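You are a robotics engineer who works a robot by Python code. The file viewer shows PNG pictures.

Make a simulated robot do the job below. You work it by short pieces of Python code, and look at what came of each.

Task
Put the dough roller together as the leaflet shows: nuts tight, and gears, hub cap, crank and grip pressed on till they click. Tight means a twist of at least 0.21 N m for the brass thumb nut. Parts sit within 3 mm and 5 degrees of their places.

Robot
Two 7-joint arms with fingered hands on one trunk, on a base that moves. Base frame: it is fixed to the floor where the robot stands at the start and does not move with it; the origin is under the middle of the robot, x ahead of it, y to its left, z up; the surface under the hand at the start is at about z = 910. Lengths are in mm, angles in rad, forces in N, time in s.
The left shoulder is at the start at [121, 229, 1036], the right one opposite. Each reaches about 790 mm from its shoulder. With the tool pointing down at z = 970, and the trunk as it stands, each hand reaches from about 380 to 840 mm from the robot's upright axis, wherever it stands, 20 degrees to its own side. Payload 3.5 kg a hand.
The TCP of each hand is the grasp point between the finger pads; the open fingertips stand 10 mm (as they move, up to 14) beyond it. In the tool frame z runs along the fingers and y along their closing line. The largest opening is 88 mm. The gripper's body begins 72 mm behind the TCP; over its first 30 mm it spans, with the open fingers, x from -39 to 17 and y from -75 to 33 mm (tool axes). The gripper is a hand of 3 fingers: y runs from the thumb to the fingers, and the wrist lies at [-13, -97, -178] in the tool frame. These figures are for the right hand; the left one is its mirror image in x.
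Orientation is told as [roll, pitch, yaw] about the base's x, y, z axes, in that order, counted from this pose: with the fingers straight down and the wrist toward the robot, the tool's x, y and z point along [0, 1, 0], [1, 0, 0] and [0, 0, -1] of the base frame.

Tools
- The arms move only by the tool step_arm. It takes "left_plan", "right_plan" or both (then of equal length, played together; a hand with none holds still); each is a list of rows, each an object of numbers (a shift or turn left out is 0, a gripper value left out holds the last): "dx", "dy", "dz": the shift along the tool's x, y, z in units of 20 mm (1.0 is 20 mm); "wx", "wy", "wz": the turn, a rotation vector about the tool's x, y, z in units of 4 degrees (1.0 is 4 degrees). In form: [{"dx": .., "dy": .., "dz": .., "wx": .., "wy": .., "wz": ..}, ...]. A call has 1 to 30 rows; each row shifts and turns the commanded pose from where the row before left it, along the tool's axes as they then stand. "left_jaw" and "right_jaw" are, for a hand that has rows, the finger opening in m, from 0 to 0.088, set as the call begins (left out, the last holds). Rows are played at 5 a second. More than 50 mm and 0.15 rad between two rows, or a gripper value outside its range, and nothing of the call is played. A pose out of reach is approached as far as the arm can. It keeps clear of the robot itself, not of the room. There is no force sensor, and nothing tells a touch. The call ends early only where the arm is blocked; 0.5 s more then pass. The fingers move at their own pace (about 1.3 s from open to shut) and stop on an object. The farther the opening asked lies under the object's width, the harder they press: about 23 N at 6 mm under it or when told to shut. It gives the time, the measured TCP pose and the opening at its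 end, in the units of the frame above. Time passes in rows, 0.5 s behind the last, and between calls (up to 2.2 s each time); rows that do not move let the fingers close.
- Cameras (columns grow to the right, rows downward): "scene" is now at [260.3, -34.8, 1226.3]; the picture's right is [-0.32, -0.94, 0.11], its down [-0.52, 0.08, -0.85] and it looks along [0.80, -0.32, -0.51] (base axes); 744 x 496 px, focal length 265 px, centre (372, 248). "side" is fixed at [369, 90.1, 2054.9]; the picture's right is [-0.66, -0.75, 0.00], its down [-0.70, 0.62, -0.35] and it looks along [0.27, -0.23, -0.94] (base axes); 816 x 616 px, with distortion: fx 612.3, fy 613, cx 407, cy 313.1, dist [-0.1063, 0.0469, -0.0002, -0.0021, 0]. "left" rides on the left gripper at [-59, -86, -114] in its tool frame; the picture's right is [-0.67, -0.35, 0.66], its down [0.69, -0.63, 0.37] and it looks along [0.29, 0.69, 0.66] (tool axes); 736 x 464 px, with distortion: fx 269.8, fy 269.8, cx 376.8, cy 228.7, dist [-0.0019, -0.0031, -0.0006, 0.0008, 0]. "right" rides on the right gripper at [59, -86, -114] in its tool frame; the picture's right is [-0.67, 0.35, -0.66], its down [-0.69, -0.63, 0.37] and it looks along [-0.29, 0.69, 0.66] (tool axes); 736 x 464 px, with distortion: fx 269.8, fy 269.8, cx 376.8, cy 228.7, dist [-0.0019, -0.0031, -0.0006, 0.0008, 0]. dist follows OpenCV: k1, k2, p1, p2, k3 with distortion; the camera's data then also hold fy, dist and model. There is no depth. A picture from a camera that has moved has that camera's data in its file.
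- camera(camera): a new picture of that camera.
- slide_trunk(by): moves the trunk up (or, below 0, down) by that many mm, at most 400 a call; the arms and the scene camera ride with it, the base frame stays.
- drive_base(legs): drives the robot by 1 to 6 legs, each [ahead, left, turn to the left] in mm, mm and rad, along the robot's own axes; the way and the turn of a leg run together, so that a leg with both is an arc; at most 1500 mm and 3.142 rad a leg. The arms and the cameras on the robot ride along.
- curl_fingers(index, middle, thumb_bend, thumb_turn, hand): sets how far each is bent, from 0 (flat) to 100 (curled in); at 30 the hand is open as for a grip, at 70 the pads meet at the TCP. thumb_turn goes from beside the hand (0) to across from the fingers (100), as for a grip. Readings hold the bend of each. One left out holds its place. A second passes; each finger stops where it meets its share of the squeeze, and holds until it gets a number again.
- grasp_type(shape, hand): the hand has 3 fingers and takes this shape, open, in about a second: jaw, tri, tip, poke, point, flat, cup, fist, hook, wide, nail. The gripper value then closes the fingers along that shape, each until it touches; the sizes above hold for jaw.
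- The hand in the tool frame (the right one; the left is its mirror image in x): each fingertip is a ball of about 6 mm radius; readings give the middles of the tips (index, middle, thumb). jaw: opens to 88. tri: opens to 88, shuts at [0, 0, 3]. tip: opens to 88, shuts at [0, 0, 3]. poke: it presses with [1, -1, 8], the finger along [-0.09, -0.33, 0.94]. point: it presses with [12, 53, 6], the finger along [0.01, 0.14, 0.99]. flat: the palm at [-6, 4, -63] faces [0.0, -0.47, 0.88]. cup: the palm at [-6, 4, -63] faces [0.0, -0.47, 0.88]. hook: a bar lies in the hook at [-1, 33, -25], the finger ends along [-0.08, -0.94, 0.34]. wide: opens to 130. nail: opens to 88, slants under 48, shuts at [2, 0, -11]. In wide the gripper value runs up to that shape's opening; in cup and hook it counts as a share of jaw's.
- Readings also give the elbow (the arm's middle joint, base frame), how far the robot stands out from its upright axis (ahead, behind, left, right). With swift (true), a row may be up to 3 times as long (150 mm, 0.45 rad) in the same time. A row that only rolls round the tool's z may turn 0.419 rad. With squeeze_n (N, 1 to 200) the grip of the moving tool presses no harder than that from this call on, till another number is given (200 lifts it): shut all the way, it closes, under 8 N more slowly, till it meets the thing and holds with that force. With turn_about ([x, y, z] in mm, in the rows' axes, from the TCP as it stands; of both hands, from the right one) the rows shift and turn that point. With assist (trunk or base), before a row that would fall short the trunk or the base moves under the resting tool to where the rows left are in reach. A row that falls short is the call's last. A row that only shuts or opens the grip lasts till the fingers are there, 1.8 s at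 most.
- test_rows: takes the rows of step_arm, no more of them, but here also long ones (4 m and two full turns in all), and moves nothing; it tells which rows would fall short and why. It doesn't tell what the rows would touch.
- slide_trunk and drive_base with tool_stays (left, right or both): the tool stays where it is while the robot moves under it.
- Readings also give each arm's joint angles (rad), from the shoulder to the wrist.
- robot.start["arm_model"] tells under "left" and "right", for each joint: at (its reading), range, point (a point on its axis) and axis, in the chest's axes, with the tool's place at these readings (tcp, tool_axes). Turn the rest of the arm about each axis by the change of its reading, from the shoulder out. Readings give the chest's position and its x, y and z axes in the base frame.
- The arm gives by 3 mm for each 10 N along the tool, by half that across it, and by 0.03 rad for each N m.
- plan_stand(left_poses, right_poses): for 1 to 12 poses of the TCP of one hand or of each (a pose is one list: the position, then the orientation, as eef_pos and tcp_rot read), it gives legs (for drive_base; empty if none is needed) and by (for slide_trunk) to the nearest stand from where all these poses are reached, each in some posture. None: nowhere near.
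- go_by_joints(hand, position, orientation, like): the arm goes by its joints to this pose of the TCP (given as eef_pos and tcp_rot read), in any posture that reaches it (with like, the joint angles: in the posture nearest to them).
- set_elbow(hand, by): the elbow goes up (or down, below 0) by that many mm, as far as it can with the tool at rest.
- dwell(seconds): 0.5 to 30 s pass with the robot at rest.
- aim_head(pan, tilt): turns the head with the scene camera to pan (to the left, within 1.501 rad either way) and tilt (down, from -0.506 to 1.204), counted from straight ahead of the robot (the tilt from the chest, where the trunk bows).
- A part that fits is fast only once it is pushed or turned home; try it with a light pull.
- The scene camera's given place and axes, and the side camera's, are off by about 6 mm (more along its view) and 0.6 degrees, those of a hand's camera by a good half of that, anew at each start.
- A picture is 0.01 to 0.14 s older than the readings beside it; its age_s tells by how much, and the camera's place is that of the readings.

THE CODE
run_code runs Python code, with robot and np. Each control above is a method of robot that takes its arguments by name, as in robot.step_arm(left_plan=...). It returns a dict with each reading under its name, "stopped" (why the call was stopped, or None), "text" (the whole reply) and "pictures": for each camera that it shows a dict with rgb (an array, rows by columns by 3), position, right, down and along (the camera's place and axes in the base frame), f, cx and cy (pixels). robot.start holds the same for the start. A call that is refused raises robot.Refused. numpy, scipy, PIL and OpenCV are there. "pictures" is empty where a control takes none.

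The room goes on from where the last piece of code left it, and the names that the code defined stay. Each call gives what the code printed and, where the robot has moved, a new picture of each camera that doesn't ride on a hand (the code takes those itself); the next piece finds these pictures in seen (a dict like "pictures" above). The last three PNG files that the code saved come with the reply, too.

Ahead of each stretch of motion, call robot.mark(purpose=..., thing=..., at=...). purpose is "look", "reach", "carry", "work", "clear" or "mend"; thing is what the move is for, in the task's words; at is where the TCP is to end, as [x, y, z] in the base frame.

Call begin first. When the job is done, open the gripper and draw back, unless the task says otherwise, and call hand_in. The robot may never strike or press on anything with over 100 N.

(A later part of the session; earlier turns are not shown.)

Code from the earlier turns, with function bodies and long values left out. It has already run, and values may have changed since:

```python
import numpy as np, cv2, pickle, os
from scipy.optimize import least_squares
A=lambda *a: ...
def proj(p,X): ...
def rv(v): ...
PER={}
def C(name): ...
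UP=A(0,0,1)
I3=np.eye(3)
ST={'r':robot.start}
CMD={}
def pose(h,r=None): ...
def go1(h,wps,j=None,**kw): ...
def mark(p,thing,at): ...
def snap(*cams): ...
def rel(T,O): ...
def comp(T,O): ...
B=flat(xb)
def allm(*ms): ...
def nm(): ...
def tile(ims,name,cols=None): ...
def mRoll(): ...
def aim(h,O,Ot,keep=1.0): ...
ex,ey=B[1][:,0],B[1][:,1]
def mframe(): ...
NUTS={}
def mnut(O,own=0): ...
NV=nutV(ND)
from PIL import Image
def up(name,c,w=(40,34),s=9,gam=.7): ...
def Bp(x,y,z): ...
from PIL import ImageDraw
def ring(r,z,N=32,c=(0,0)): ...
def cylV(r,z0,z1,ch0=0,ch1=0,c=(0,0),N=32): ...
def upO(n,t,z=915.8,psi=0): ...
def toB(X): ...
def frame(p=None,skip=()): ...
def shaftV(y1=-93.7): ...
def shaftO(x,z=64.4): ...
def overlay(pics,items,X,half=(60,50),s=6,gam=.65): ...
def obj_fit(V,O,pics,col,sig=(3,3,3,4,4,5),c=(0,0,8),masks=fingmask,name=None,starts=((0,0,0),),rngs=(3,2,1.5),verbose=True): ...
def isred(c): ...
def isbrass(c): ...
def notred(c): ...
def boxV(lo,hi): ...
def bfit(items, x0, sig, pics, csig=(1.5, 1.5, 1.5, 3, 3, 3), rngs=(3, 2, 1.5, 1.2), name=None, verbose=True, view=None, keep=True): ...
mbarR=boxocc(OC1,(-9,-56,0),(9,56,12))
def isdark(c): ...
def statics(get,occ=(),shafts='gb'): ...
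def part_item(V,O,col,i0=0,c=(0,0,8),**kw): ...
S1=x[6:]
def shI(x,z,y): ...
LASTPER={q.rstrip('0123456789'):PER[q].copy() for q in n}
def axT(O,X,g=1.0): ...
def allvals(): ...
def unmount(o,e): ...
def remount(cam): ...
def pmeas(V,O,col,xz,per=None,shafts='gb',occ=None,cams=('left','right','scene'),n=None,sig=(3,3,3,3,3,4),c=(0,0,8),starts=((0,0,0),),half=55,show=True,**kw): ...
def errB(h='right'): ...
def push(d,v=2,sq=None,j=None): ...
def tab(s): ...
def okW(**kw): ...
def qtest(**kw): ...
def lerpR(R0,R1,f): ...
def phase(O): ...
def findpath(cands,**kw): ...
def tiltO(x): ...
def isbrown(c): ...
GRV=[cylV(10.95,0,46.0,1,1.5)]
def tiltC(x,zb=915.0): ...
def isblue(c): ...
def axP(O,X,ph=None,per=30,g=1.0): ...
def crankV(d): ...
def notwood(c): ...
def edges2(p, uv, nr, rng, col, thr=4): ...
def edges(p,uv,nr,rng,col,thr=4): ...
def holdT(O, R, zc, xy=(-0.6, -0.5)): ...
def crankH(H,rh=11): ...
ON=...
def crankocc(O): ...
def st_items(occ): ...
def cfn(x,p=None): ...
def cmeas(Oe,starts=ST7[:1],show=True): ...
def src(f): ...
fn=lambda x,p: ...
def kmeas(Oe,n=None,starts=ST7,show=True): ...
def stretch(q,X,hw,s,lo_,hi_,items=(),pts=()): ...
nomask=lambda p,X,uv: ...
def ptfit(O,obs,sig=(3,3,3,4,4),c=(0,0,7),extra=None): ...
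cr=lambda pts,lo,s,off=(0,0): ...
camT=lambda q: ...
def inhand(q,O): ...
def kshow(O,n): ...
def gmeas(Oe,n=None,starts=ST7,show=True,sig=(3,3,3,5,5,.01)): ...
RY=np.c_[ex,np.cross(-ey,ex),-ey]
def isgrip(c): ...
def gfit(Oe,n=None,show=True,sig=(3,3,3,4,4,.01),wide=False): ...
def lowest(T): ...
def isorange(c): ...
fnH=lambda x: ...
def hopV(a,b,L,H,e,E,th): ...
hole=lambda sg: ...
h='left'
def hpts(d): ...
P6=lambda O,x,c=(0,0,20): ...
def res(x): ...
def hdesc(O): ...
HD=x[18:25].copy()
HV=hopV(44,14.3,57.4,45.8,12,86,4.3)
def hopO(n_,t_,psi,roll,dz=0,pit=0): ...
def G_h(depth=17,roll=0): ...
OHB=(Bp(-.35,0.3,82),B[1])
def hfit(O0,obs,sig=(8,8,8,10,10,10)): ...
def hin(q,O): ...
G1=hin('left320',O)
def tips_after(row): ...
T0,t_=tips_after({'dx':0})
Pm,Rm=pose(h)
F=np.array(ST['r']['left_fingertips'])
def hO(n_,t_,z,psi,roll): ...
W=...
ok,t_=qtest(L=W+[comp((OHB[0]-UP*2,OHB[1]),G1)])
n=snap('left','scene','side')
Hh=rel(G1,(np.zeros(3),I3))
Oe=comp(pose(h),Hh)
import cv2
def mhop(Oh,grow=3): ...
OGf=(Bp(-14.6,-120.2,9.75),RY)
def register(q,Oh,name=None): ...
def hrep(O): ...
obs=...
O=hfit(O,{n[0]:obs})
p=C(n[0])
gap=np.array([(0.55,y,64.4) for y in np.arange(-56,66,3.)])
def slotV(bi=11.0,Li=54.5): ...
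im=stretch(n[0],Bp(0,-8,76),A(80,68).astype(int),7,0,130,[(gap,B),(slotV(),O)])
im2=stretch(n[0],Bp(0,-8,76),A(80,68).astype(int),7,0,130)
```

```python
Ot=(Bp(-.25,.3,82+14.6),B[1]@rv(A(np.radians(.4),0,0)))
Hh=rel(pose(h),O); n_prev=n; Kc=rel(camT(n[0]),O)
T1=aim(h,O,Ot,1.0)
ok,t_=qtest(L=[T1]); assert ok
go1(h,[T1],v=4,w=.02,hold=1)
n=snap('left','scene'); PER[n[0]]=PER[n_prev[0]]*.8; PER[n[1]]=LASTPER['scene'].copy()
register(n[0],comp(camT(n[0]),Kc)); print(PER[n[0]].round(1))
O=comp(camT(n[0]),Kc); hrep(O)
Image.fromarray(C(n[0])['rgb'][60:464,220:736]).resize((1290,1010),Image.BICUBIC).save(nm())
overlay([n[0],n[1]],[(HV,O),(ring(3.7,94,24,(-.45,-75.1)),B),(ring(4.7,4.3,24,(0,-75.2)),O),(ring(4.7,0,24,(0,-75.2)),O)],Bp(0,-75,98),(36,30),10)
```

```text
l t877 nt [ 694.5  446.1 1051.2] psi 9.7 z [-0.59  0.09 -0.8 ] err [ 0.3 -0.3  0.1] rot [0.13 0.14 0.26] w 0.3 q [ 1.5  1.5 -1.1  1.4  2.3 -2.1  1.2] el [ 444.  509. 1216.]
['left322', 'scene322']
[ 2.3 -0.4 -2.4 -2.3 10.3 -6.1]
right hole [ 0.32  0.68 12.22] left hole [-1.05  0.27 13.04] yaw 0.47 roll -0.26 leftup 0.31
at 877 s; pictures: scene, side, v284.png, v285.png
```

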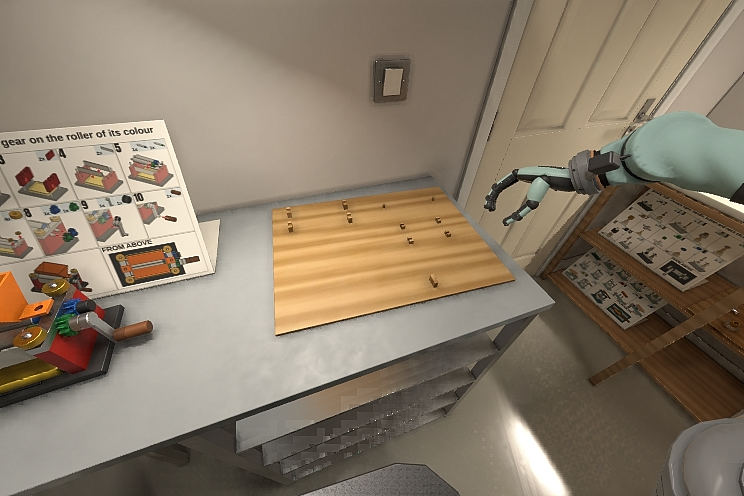

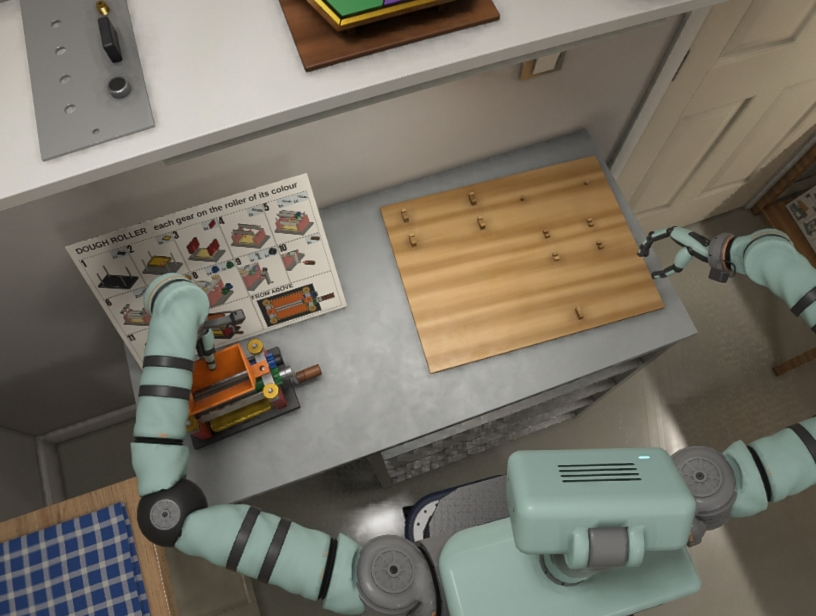

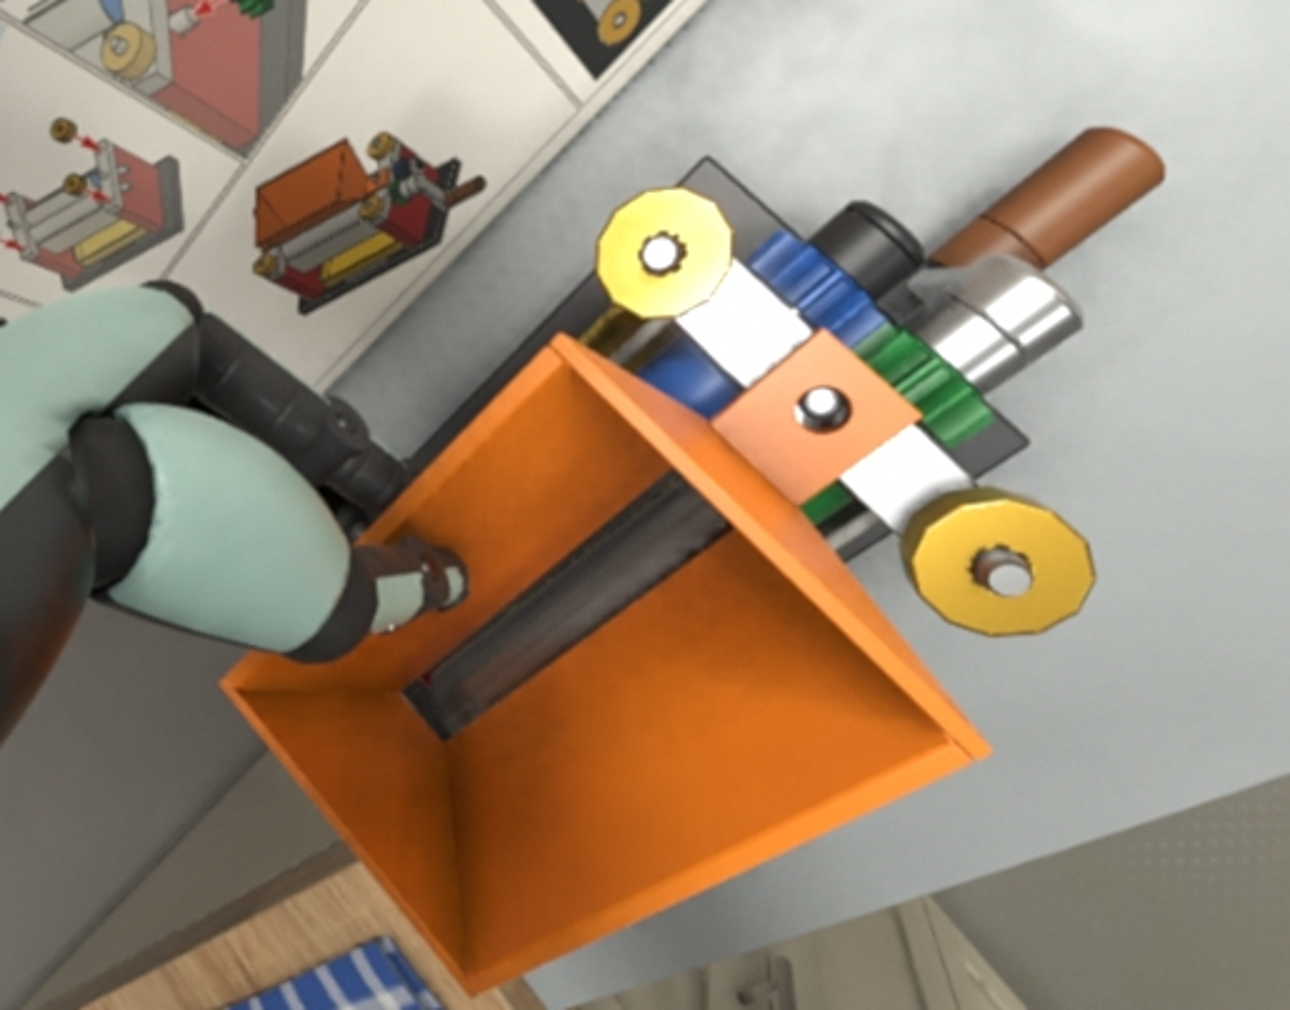

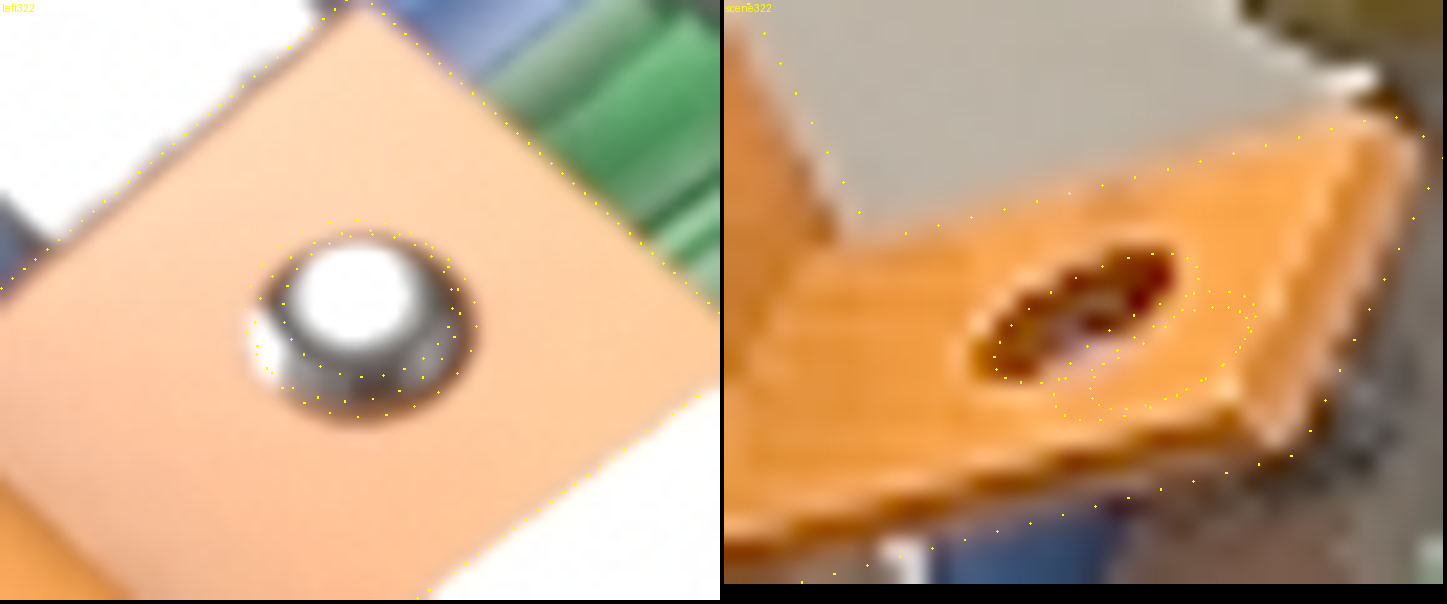

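```python
Ot1=(Bp(-.15,.2,82+12.6),B[1]@rv(A(np.radians(.2),0,0))); Ot2=(Ot1[0]-UP*6.5,Ot1[1])
T1,T2=aim(h,O,Ot1,1.0),aim(h,O,Ot2,1.0)
go1(h,[T1,T2],v=2.5,w=.01,hold=1)
n_prev=n; n=snap('left','scene'); PER[n[0]]=PER[n_prev[0]]*.8; PER[n[1]]=LASTPER['scene'].copy()
register(n[0],comp(camT(n[0]),Kc)); print(PER[n[0]].round(1))
O=comp(camT(n[0]),Kc); hrep(O)
im=Image.fromarray(C(n[0])['rgb'][60:464,220:736]).resize((1290,1010),Image.BICUBIC); dr=ImageDraw.Draw(im)
for u in [(562,332),(994,750),(471,999),(219,684),(827,329),(923,413),(822,409)]: dr.ellipse([u[0]-2,u[1]-2,u[0]+2,u[1]+2],fill=(0,255,255))
im.save(nm())
```

```text
l t878 nt [ 694.8  444.2 1047.7] psi 9.1 z [-0.58  0.09 -0.81] err [ 0.1 -1.4  3. ] rot [ 0.09 -0.19  0.32] w 0.3 q [ 1.5  1.5 -1.1  1.4  2.3 -2.1  1.2] el [ 443.  512. 1214.]
['left323', 'scene323']
[ 2.8  0.8 -1.9 -1.3 11.1 -5.8]
right hole [ 1.77 -0.23  7.81] left hole [ 1.88 -0.63  8.25] yaw -0.10 roll 0.08 leftup 0.17
at 878 s; pictures: scene, side, v286.png
```

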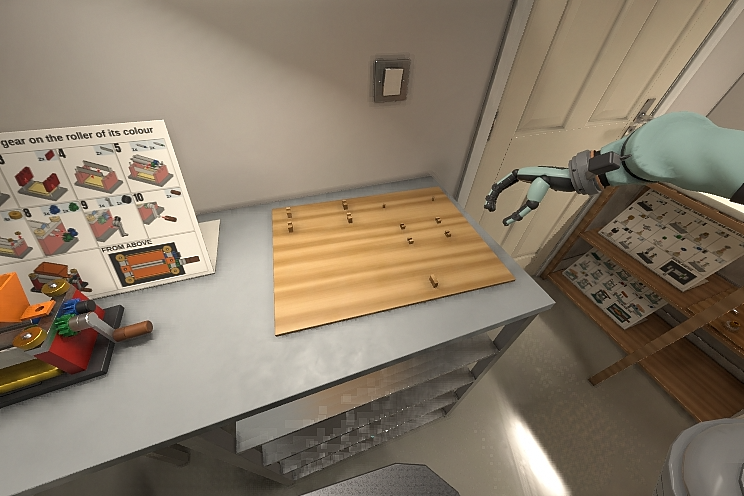

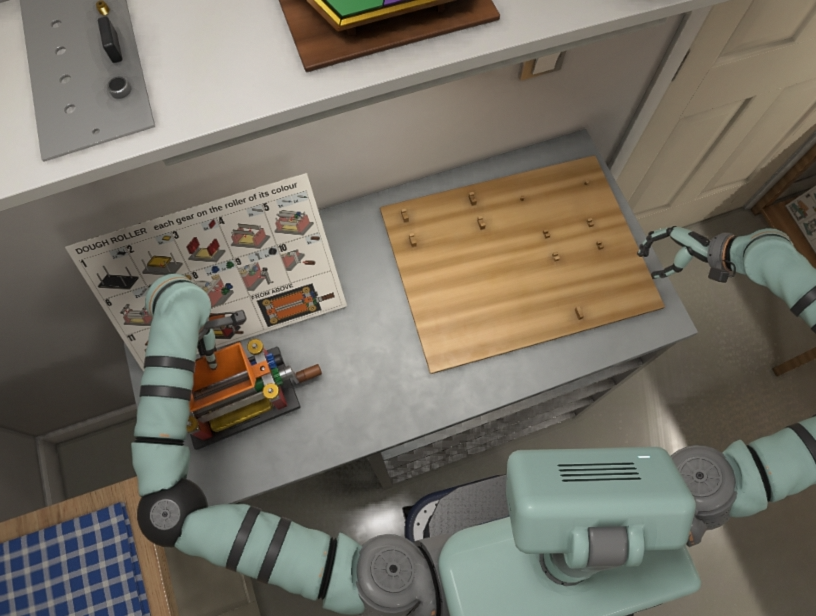

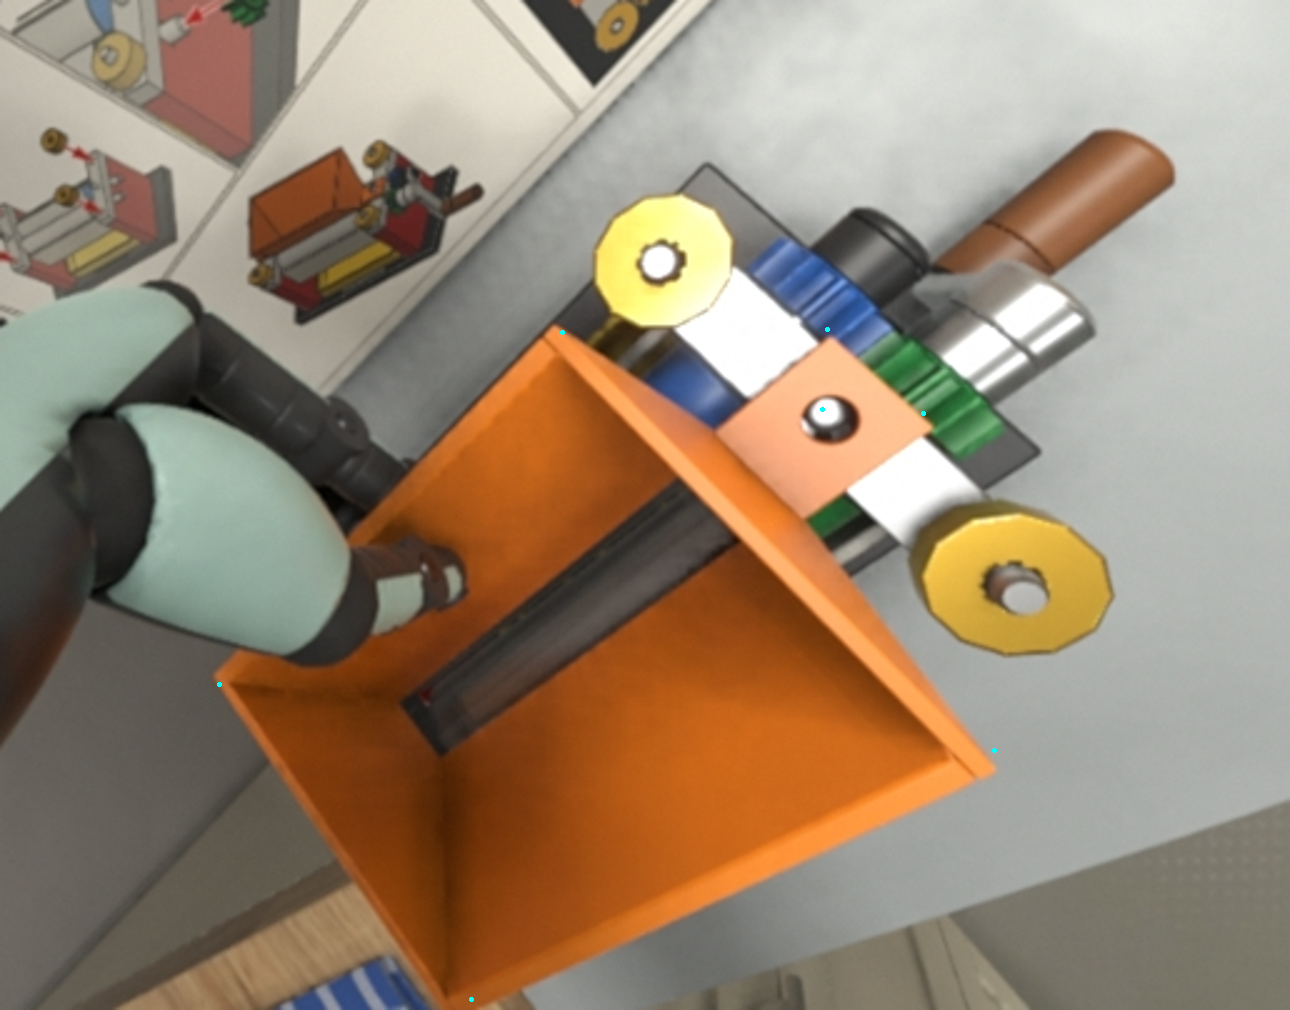

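```python
obs=dict(zip('FR NR FL eF eN h'.split(),cr([(556,325),(997,769),(214,677),(834,337),(932,427),(830,419)],(220,60),2.5)))
O=hfit(O,{n[0]:obs}); hrep(O); hin(n[0],O)
# the same with the earlier picture, same points
o2=dict(zip('FR NR FL eF eN h'.split(),cr([(562,332),(992,751),(219,684),(827,329),(923,413),(822,409)],(220,60),2.5)))
O_2=hfit(comp(camT(n_prev[0]),Kc),{n_prev[0]:o2}); hrep(O_2)
ims=[stretch(q,Bp(0,-75,95),A(26,22).astype(int),14,0,255) for q in (n_prev[0],n[0])]+[stretch(q,Bp(0,-75,95),A(20,16).astype(int),18,0,255) for q in (n_prev[1],n[1])]
tile(ims,nm(),2)
n_s=snap('side'); Image.fromarray(up(n_s[0],proj(C(n_s[0]),np.array([Bp(0,0,95)]))[0],(70,55),9,.8)).save(nm())
```

```text
res [ 0.3  0.4  0.4  0.2 -0.  -0.7 -1.3 -0.2  0.4 -0.   0.1  0.1] sd [0.17 0.09 0.27 0.2  0.46 0.15]
right hole [-0.4   0.32 10.42] left hole [ 0.04 -0.09 11.81] yaw -0.22 roll -4.77 leftup 0.53
tool in hopper [33.5 -1.8 31.5] nominal [33.3 -1.6 31.5] turn (tool xyz) deg [-2.1 -1.6 -4.9]
res [ 0.2  0.5  0.6  0.1 -0.  -0.8 -1.2 -0.7 -0.3  0.6  0.5 -0.1] sd [0.17 0.09 0.26 0.21 0.41 0.14]
right hole [ 0.37  0.66 12.21] left hole [-1.12  0.25 12.48] yaw 0.51 roll -0.02 leftup 0.11
['side324']
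at 878 s; pictures: v287.png, v288.png
```

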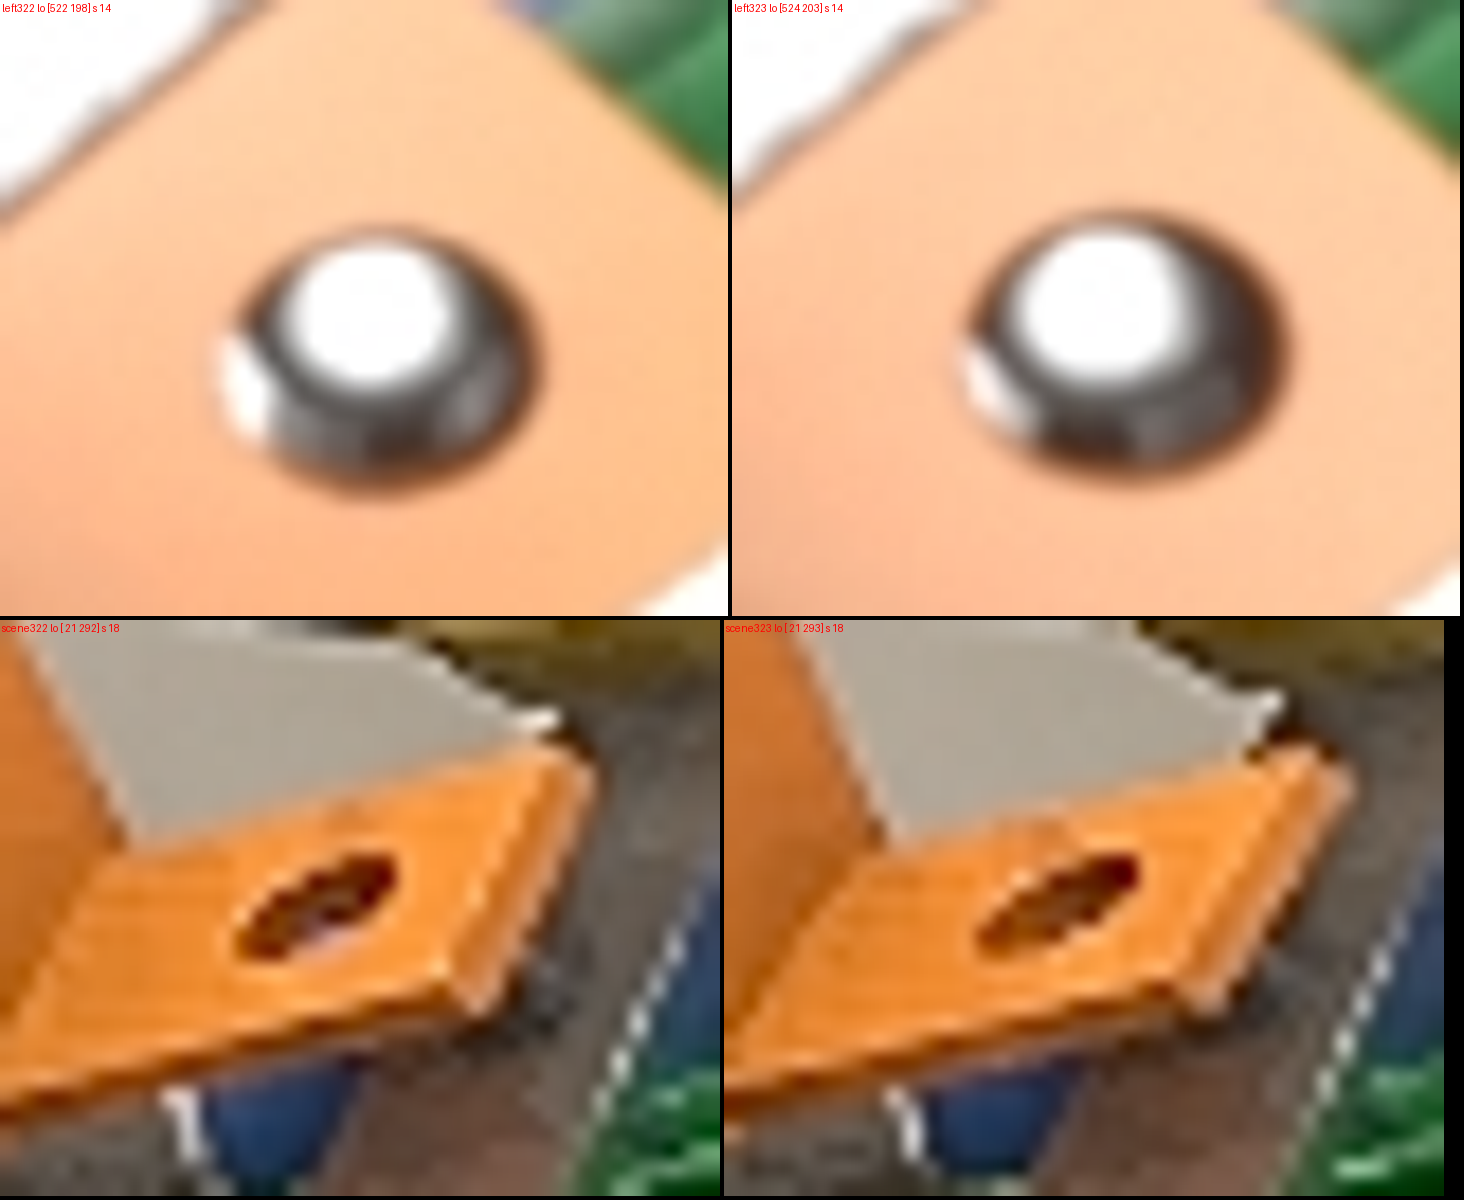

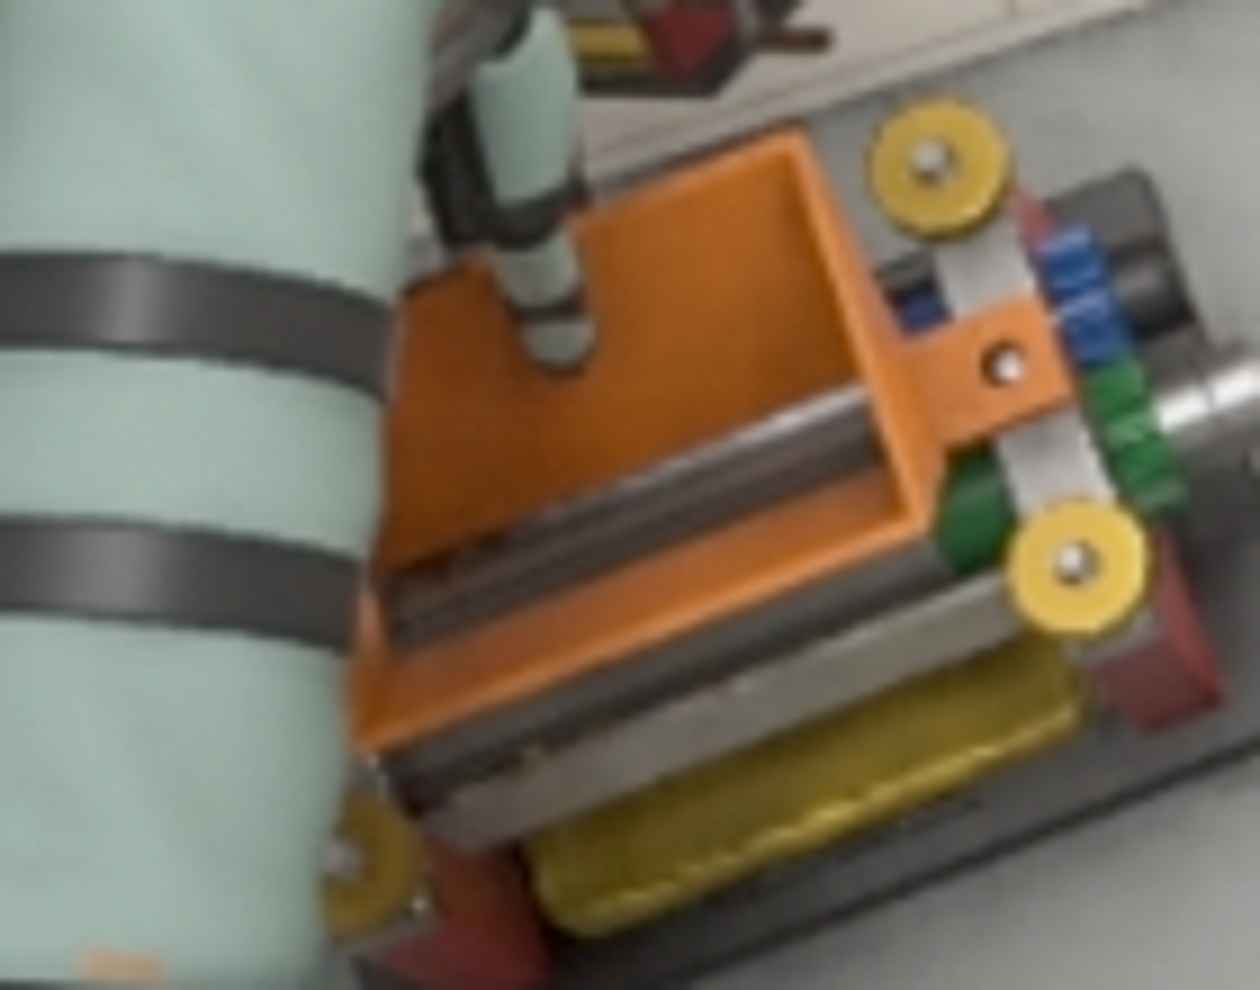

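```python
P,R=CMD[h]
mark('mend','hopper',pose(h)[0]+UP*2)
go1(h,[(P+UP*4.5,R)],v=3,hold=1)
Kc=rel(camT(n[0]),O)
n_prev=n; n=snap('left','scene'); PER[n[0]]=PER[n_prev[0]]*.8; PER[n[1]]=LASTPER['scene'].copy()
register(n[0],comp(camT(n[0]),Kc)); print(PER[n[0]].round(1))
def isor2(c): return np.clip((c[...,0]-c[...,2]-25)/(0.25*c[...,0]+4),0,1)*np.clip((.80-c[...,1]/(c[...,0]+4))/.06,0,1)
def hshow(q,pts=()):
    im=Image.fromarray(C(q)['rgb'][60:464,220:736]).resize((1290,1010),Image.BICUBIC); dr=ImageDraw.Draw(im)
    for u in pts: dr.ellipse([u[0]-2,u[1]-2,u[0]+2,u[1]+2],fill=(0,255,255))
    im.save(nm())
hshow(n[0],[(562,332),(994,750),(471,999),(219,684),(827,329),(923,413),(822,409)])
stretch(n[0],Bp(0,-75,95),A(26,22).astype(int),14,0,255).save(nm())
```

```text
l t879 nt [ 693.8  444.9 1049.5] psi 9.0 z [-0.58  0.1  -0.81] err [-0.9 -0.7  0.3] rot [ 0.08 -0.19  0.2 ] w 0.3 q [ 1.5  1.5 -1.1  1.4  2.3 -2.1  1.2] el [ 445.  512. 1215.]
['left325', 'scene325']
[ 2.8 -0.1 -0.9 -0.6 12.2 -7.3]
at 879 s; pictures: scene, side, v289.png, v290.png
```

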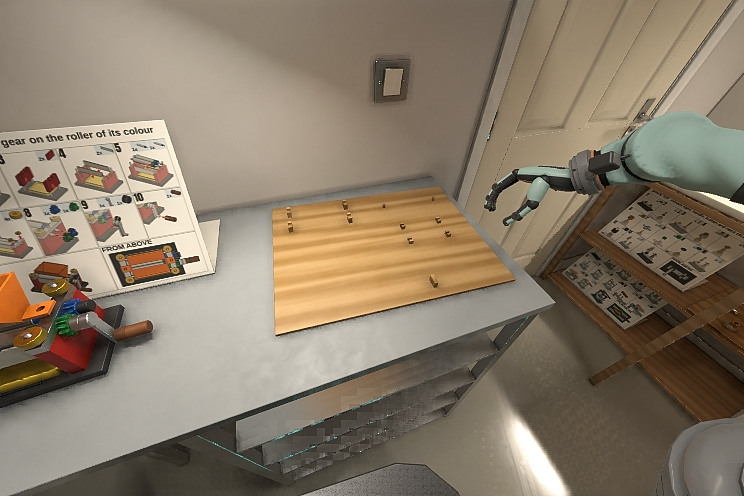

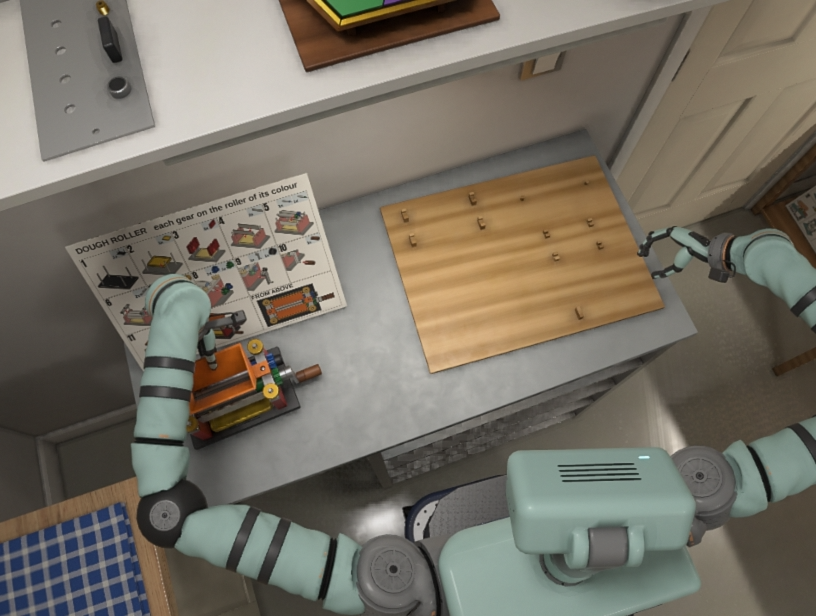

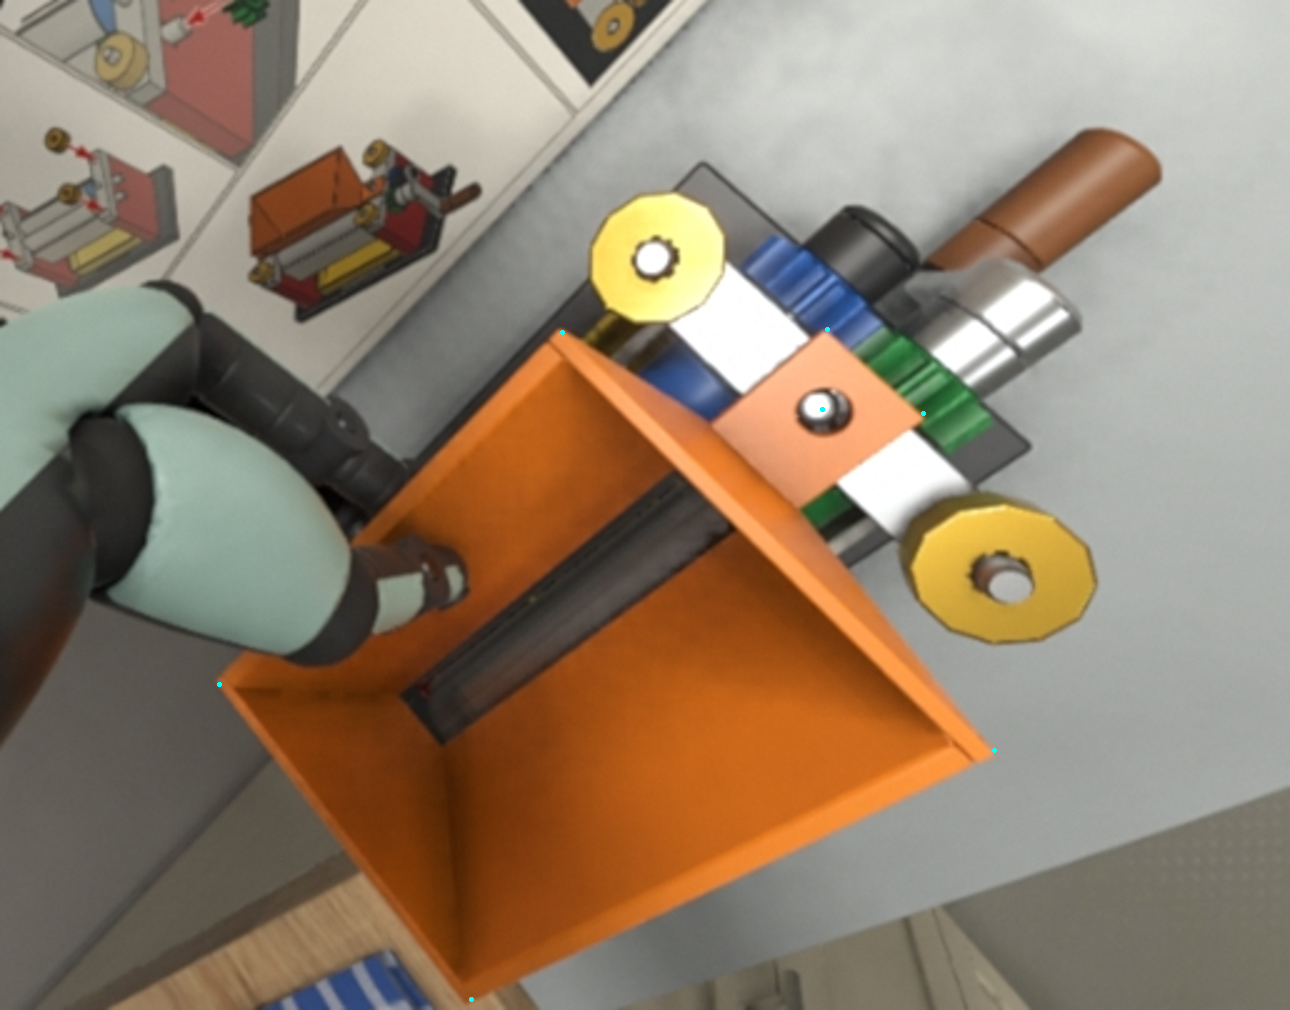

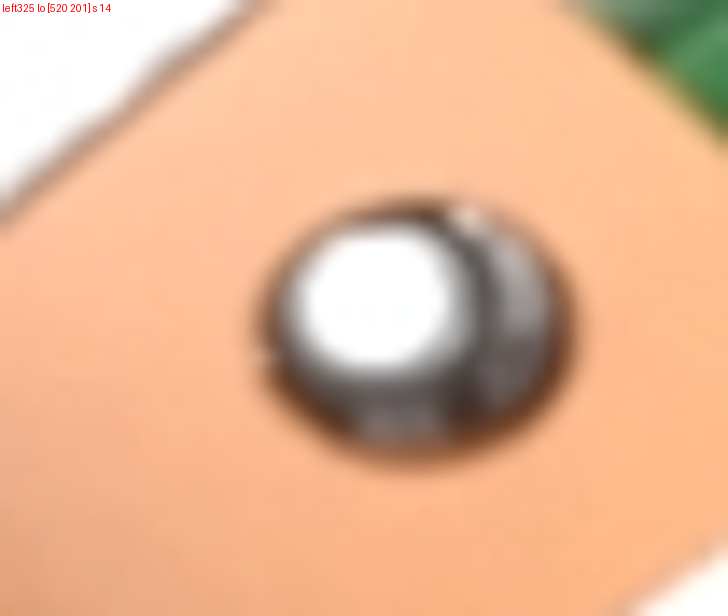

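```python
obs=dict(zip('FR NR FL NL eF eN h'.split(),cr([(561,331),(994,757),(217,682),(467,1001),(828,331),(925,417),(824,411)],(220,60),2.5)))
O=hfit(O,{n[0]:obs}); hrep(O)
def bz(q,u,z):
    p=C(q); x=np.zeros(2)
    so=least_squares(lambda x:proj(p,np.array([Bp(x[0],x[1],z)]))[0]-u,x+1e-2); return so.x.round(2)
q=n[0]
print('pin',bz(q,cr([(374,298)],(520,201),14)[0],94),'hole',bz(q,cr([(416,333)],(520,201),14)[0],toB(O[0])[2]+4.3))
print('studs',[bz(q,u,102) for u in cr([(652,259),(1011,586)],(220,60),2.5)])
print('slot',[bz(q,u,toB(O[0])[2]+1) for u in cr([(401,695),(441,746),(676,474),(737,528)],(220,60),2.5)])
print('gap',[bz(q,u,64.4) for u in cr([(426,689),(533,599),(650,505)],(220,60),2.5)])
ims=[]
for q in ('left312','left299'):
    for X in (Bp(0,75.7,94),Bp(0,-75,94)):
        ims.append(stretch(q,X,A(30,26).astype(int),10,0,255,[(ring(2.8,94,16,(-.45,-75.1)),B),(ring(2.8,94,16,(-.3,75.7)),B)]))
tile(ims,nm(),2)
Image.fromarray(C('left312')['rgb'][130:464,250:640]).resize((1170,1002),Image.BICUBIC).save(nm())
```

```text
res [ 0.2  0.3 -0.1  0.2 -0.5 -0.9  0.7  0.3 -0.7 -0.6 -0.   0.4  0.3  0.1] sd [0.12 0.09 0.21 0.15 0.29 0.1 ]
right hole [-0.23 -0.48 11.07] left hole [ 0.9  -0.89 11.13] yaw -0.49 roll -0.48 leftup 0.02
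pin [  0.47 -75.23] hole [ -0.66 -75.36]
studs [array([ 44.49, -74.96]), array([-43.55, -74.94])]
slot [array([ 8.5 , 53.38]), array([-9.04, 54.44]), array([  7.62, -45.6 ]), array([ -9.28, -46.44])]
gap [array([ 0.45, 68.41]), array([ 1.24, 16.65]), array([  1.04, -28.72])]
at 879 s; pictures: v291.png, v292.png
```

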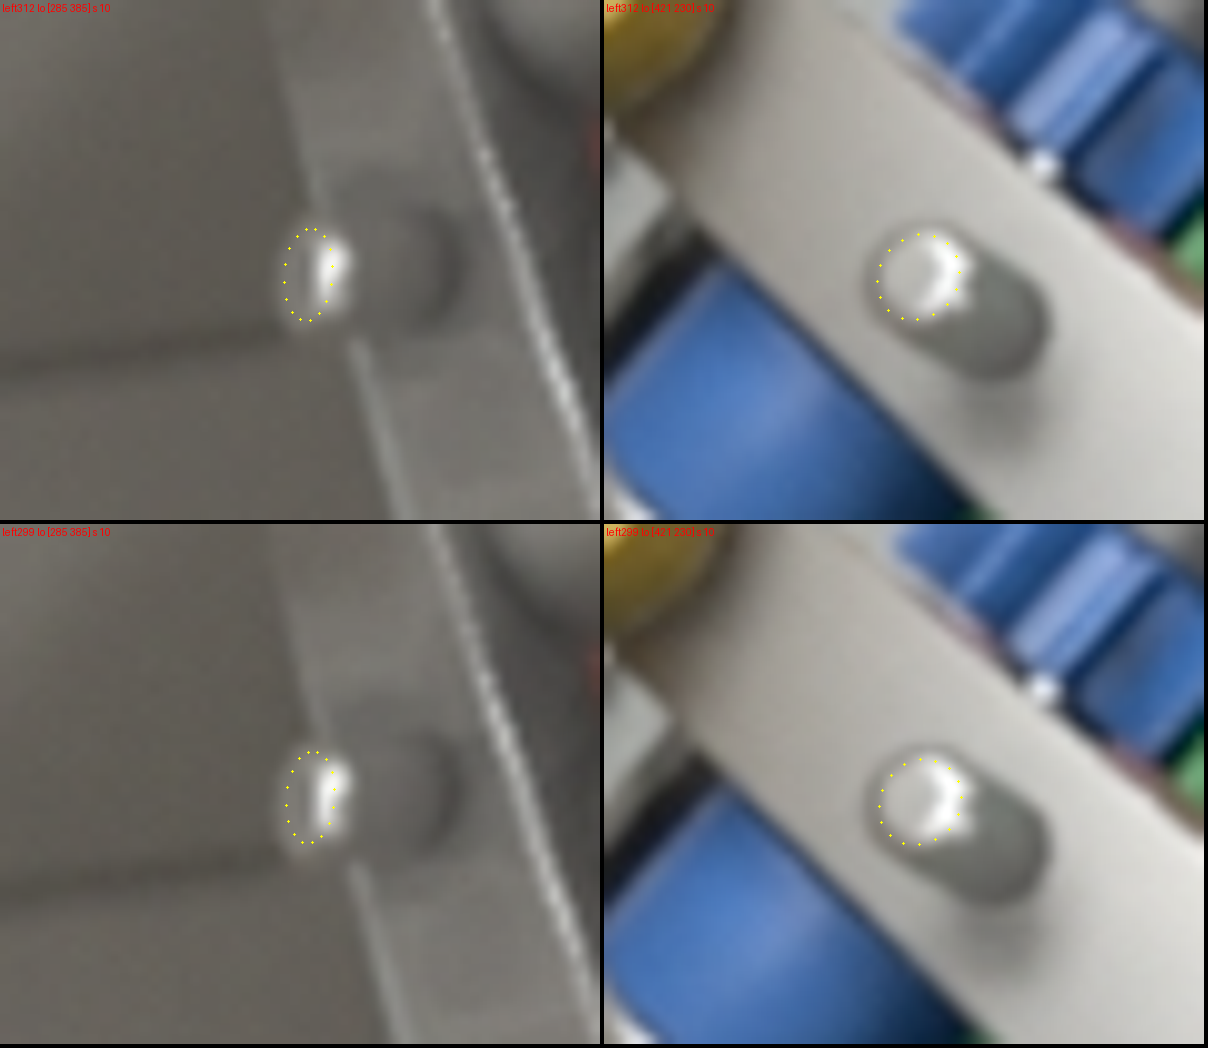

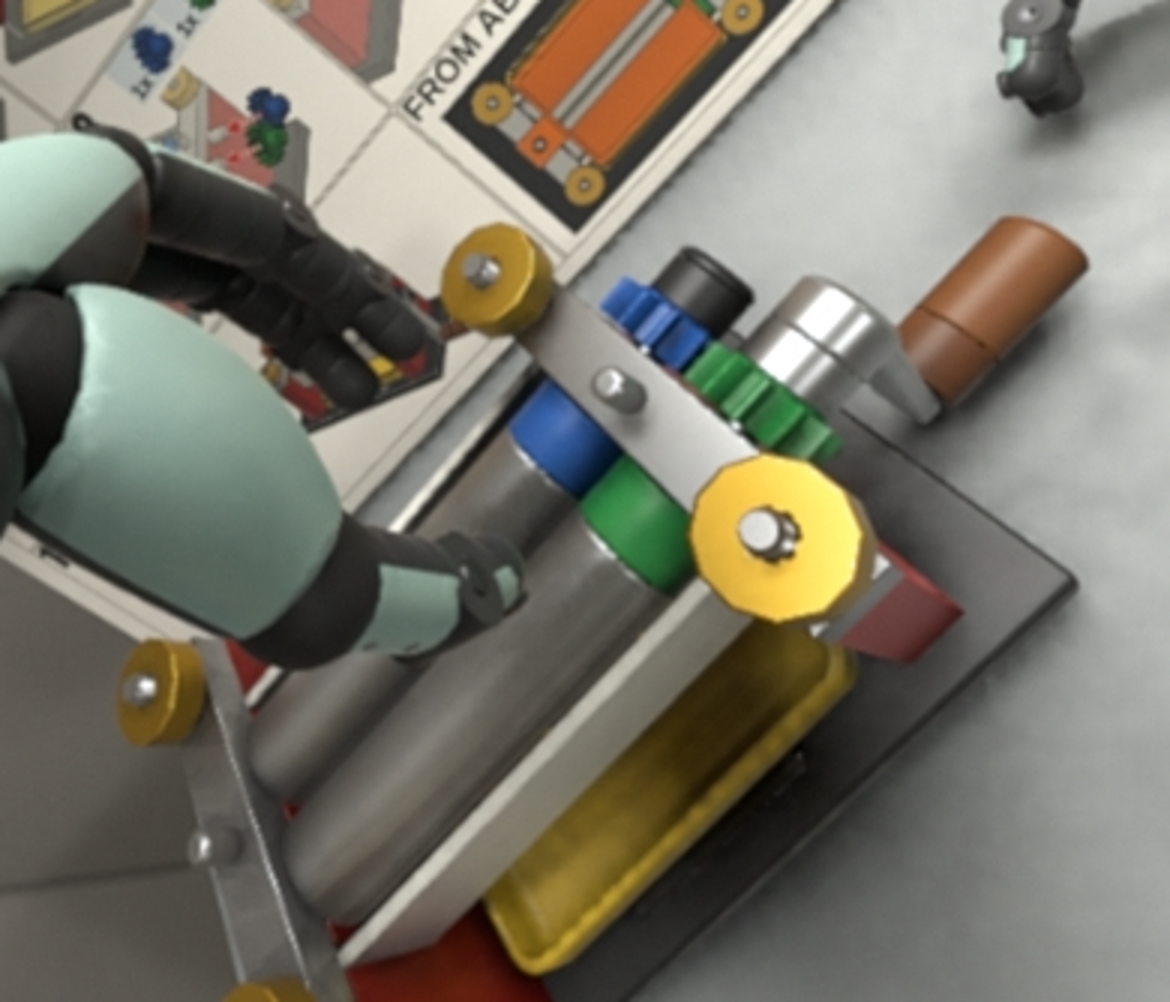

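```python
Kc=rel(camT(n[0]),O)
Ot=(O[0]+ex*.75+ey*.3,rv(UP*np.radians(.3))@O[1])
P,R=CMD[h]; dR=Ot[1]@O[1].T; T1=(Ot[0]+dR@(P-O[0]),dR@R)
go1(h,[T1],v=1,w=.01,hold=1)
def hlook():
    global n,n_prev,O
    n_prev=n; n=snap('left','scene'); PER[n[0]]=PER[n_prev[0]]*.8; PER[n[1]]=LASTPER['scene'].copy()
    register(n[0],comp(camT(n[0]),Kc)); O=comp(camT(n[0]),Kc); hrep(O)
    pt=hpts(HD); hshow(n[0],[(proj(C(n[0]),np.array([O[0]+O[1]@pt[k]]))[0]+.5-(220,60))*2.5 for k in 'FR NR FL NL eF eN h'.split()])
    stretch(n[0],Bp(0,-75,95),A(26,22).astype(int),14,0,255).save(nm())
hlook()
```

```text
l t880 nt [ 693.8  445.5 1049.6] psi 9.1 z [-0.58  0.09 -0.81] err [-1.6 -0.7  0.4] rot [ 0.09 -0.19  0.02] w 0.3 q [ 1.5  1.5 -1.1  1.4  2.3 -2.1  1.2] el [ 445.  512. 1215.]
['left326', 'scene326']
right hole [-0.09  0.07 11.19] left hole [ 1.03 -0.33 11.27] yaw -0.48 roll -0.56 leftup 0.03
at 880 s; pictures: scene, side, v293.png, v294.png
```

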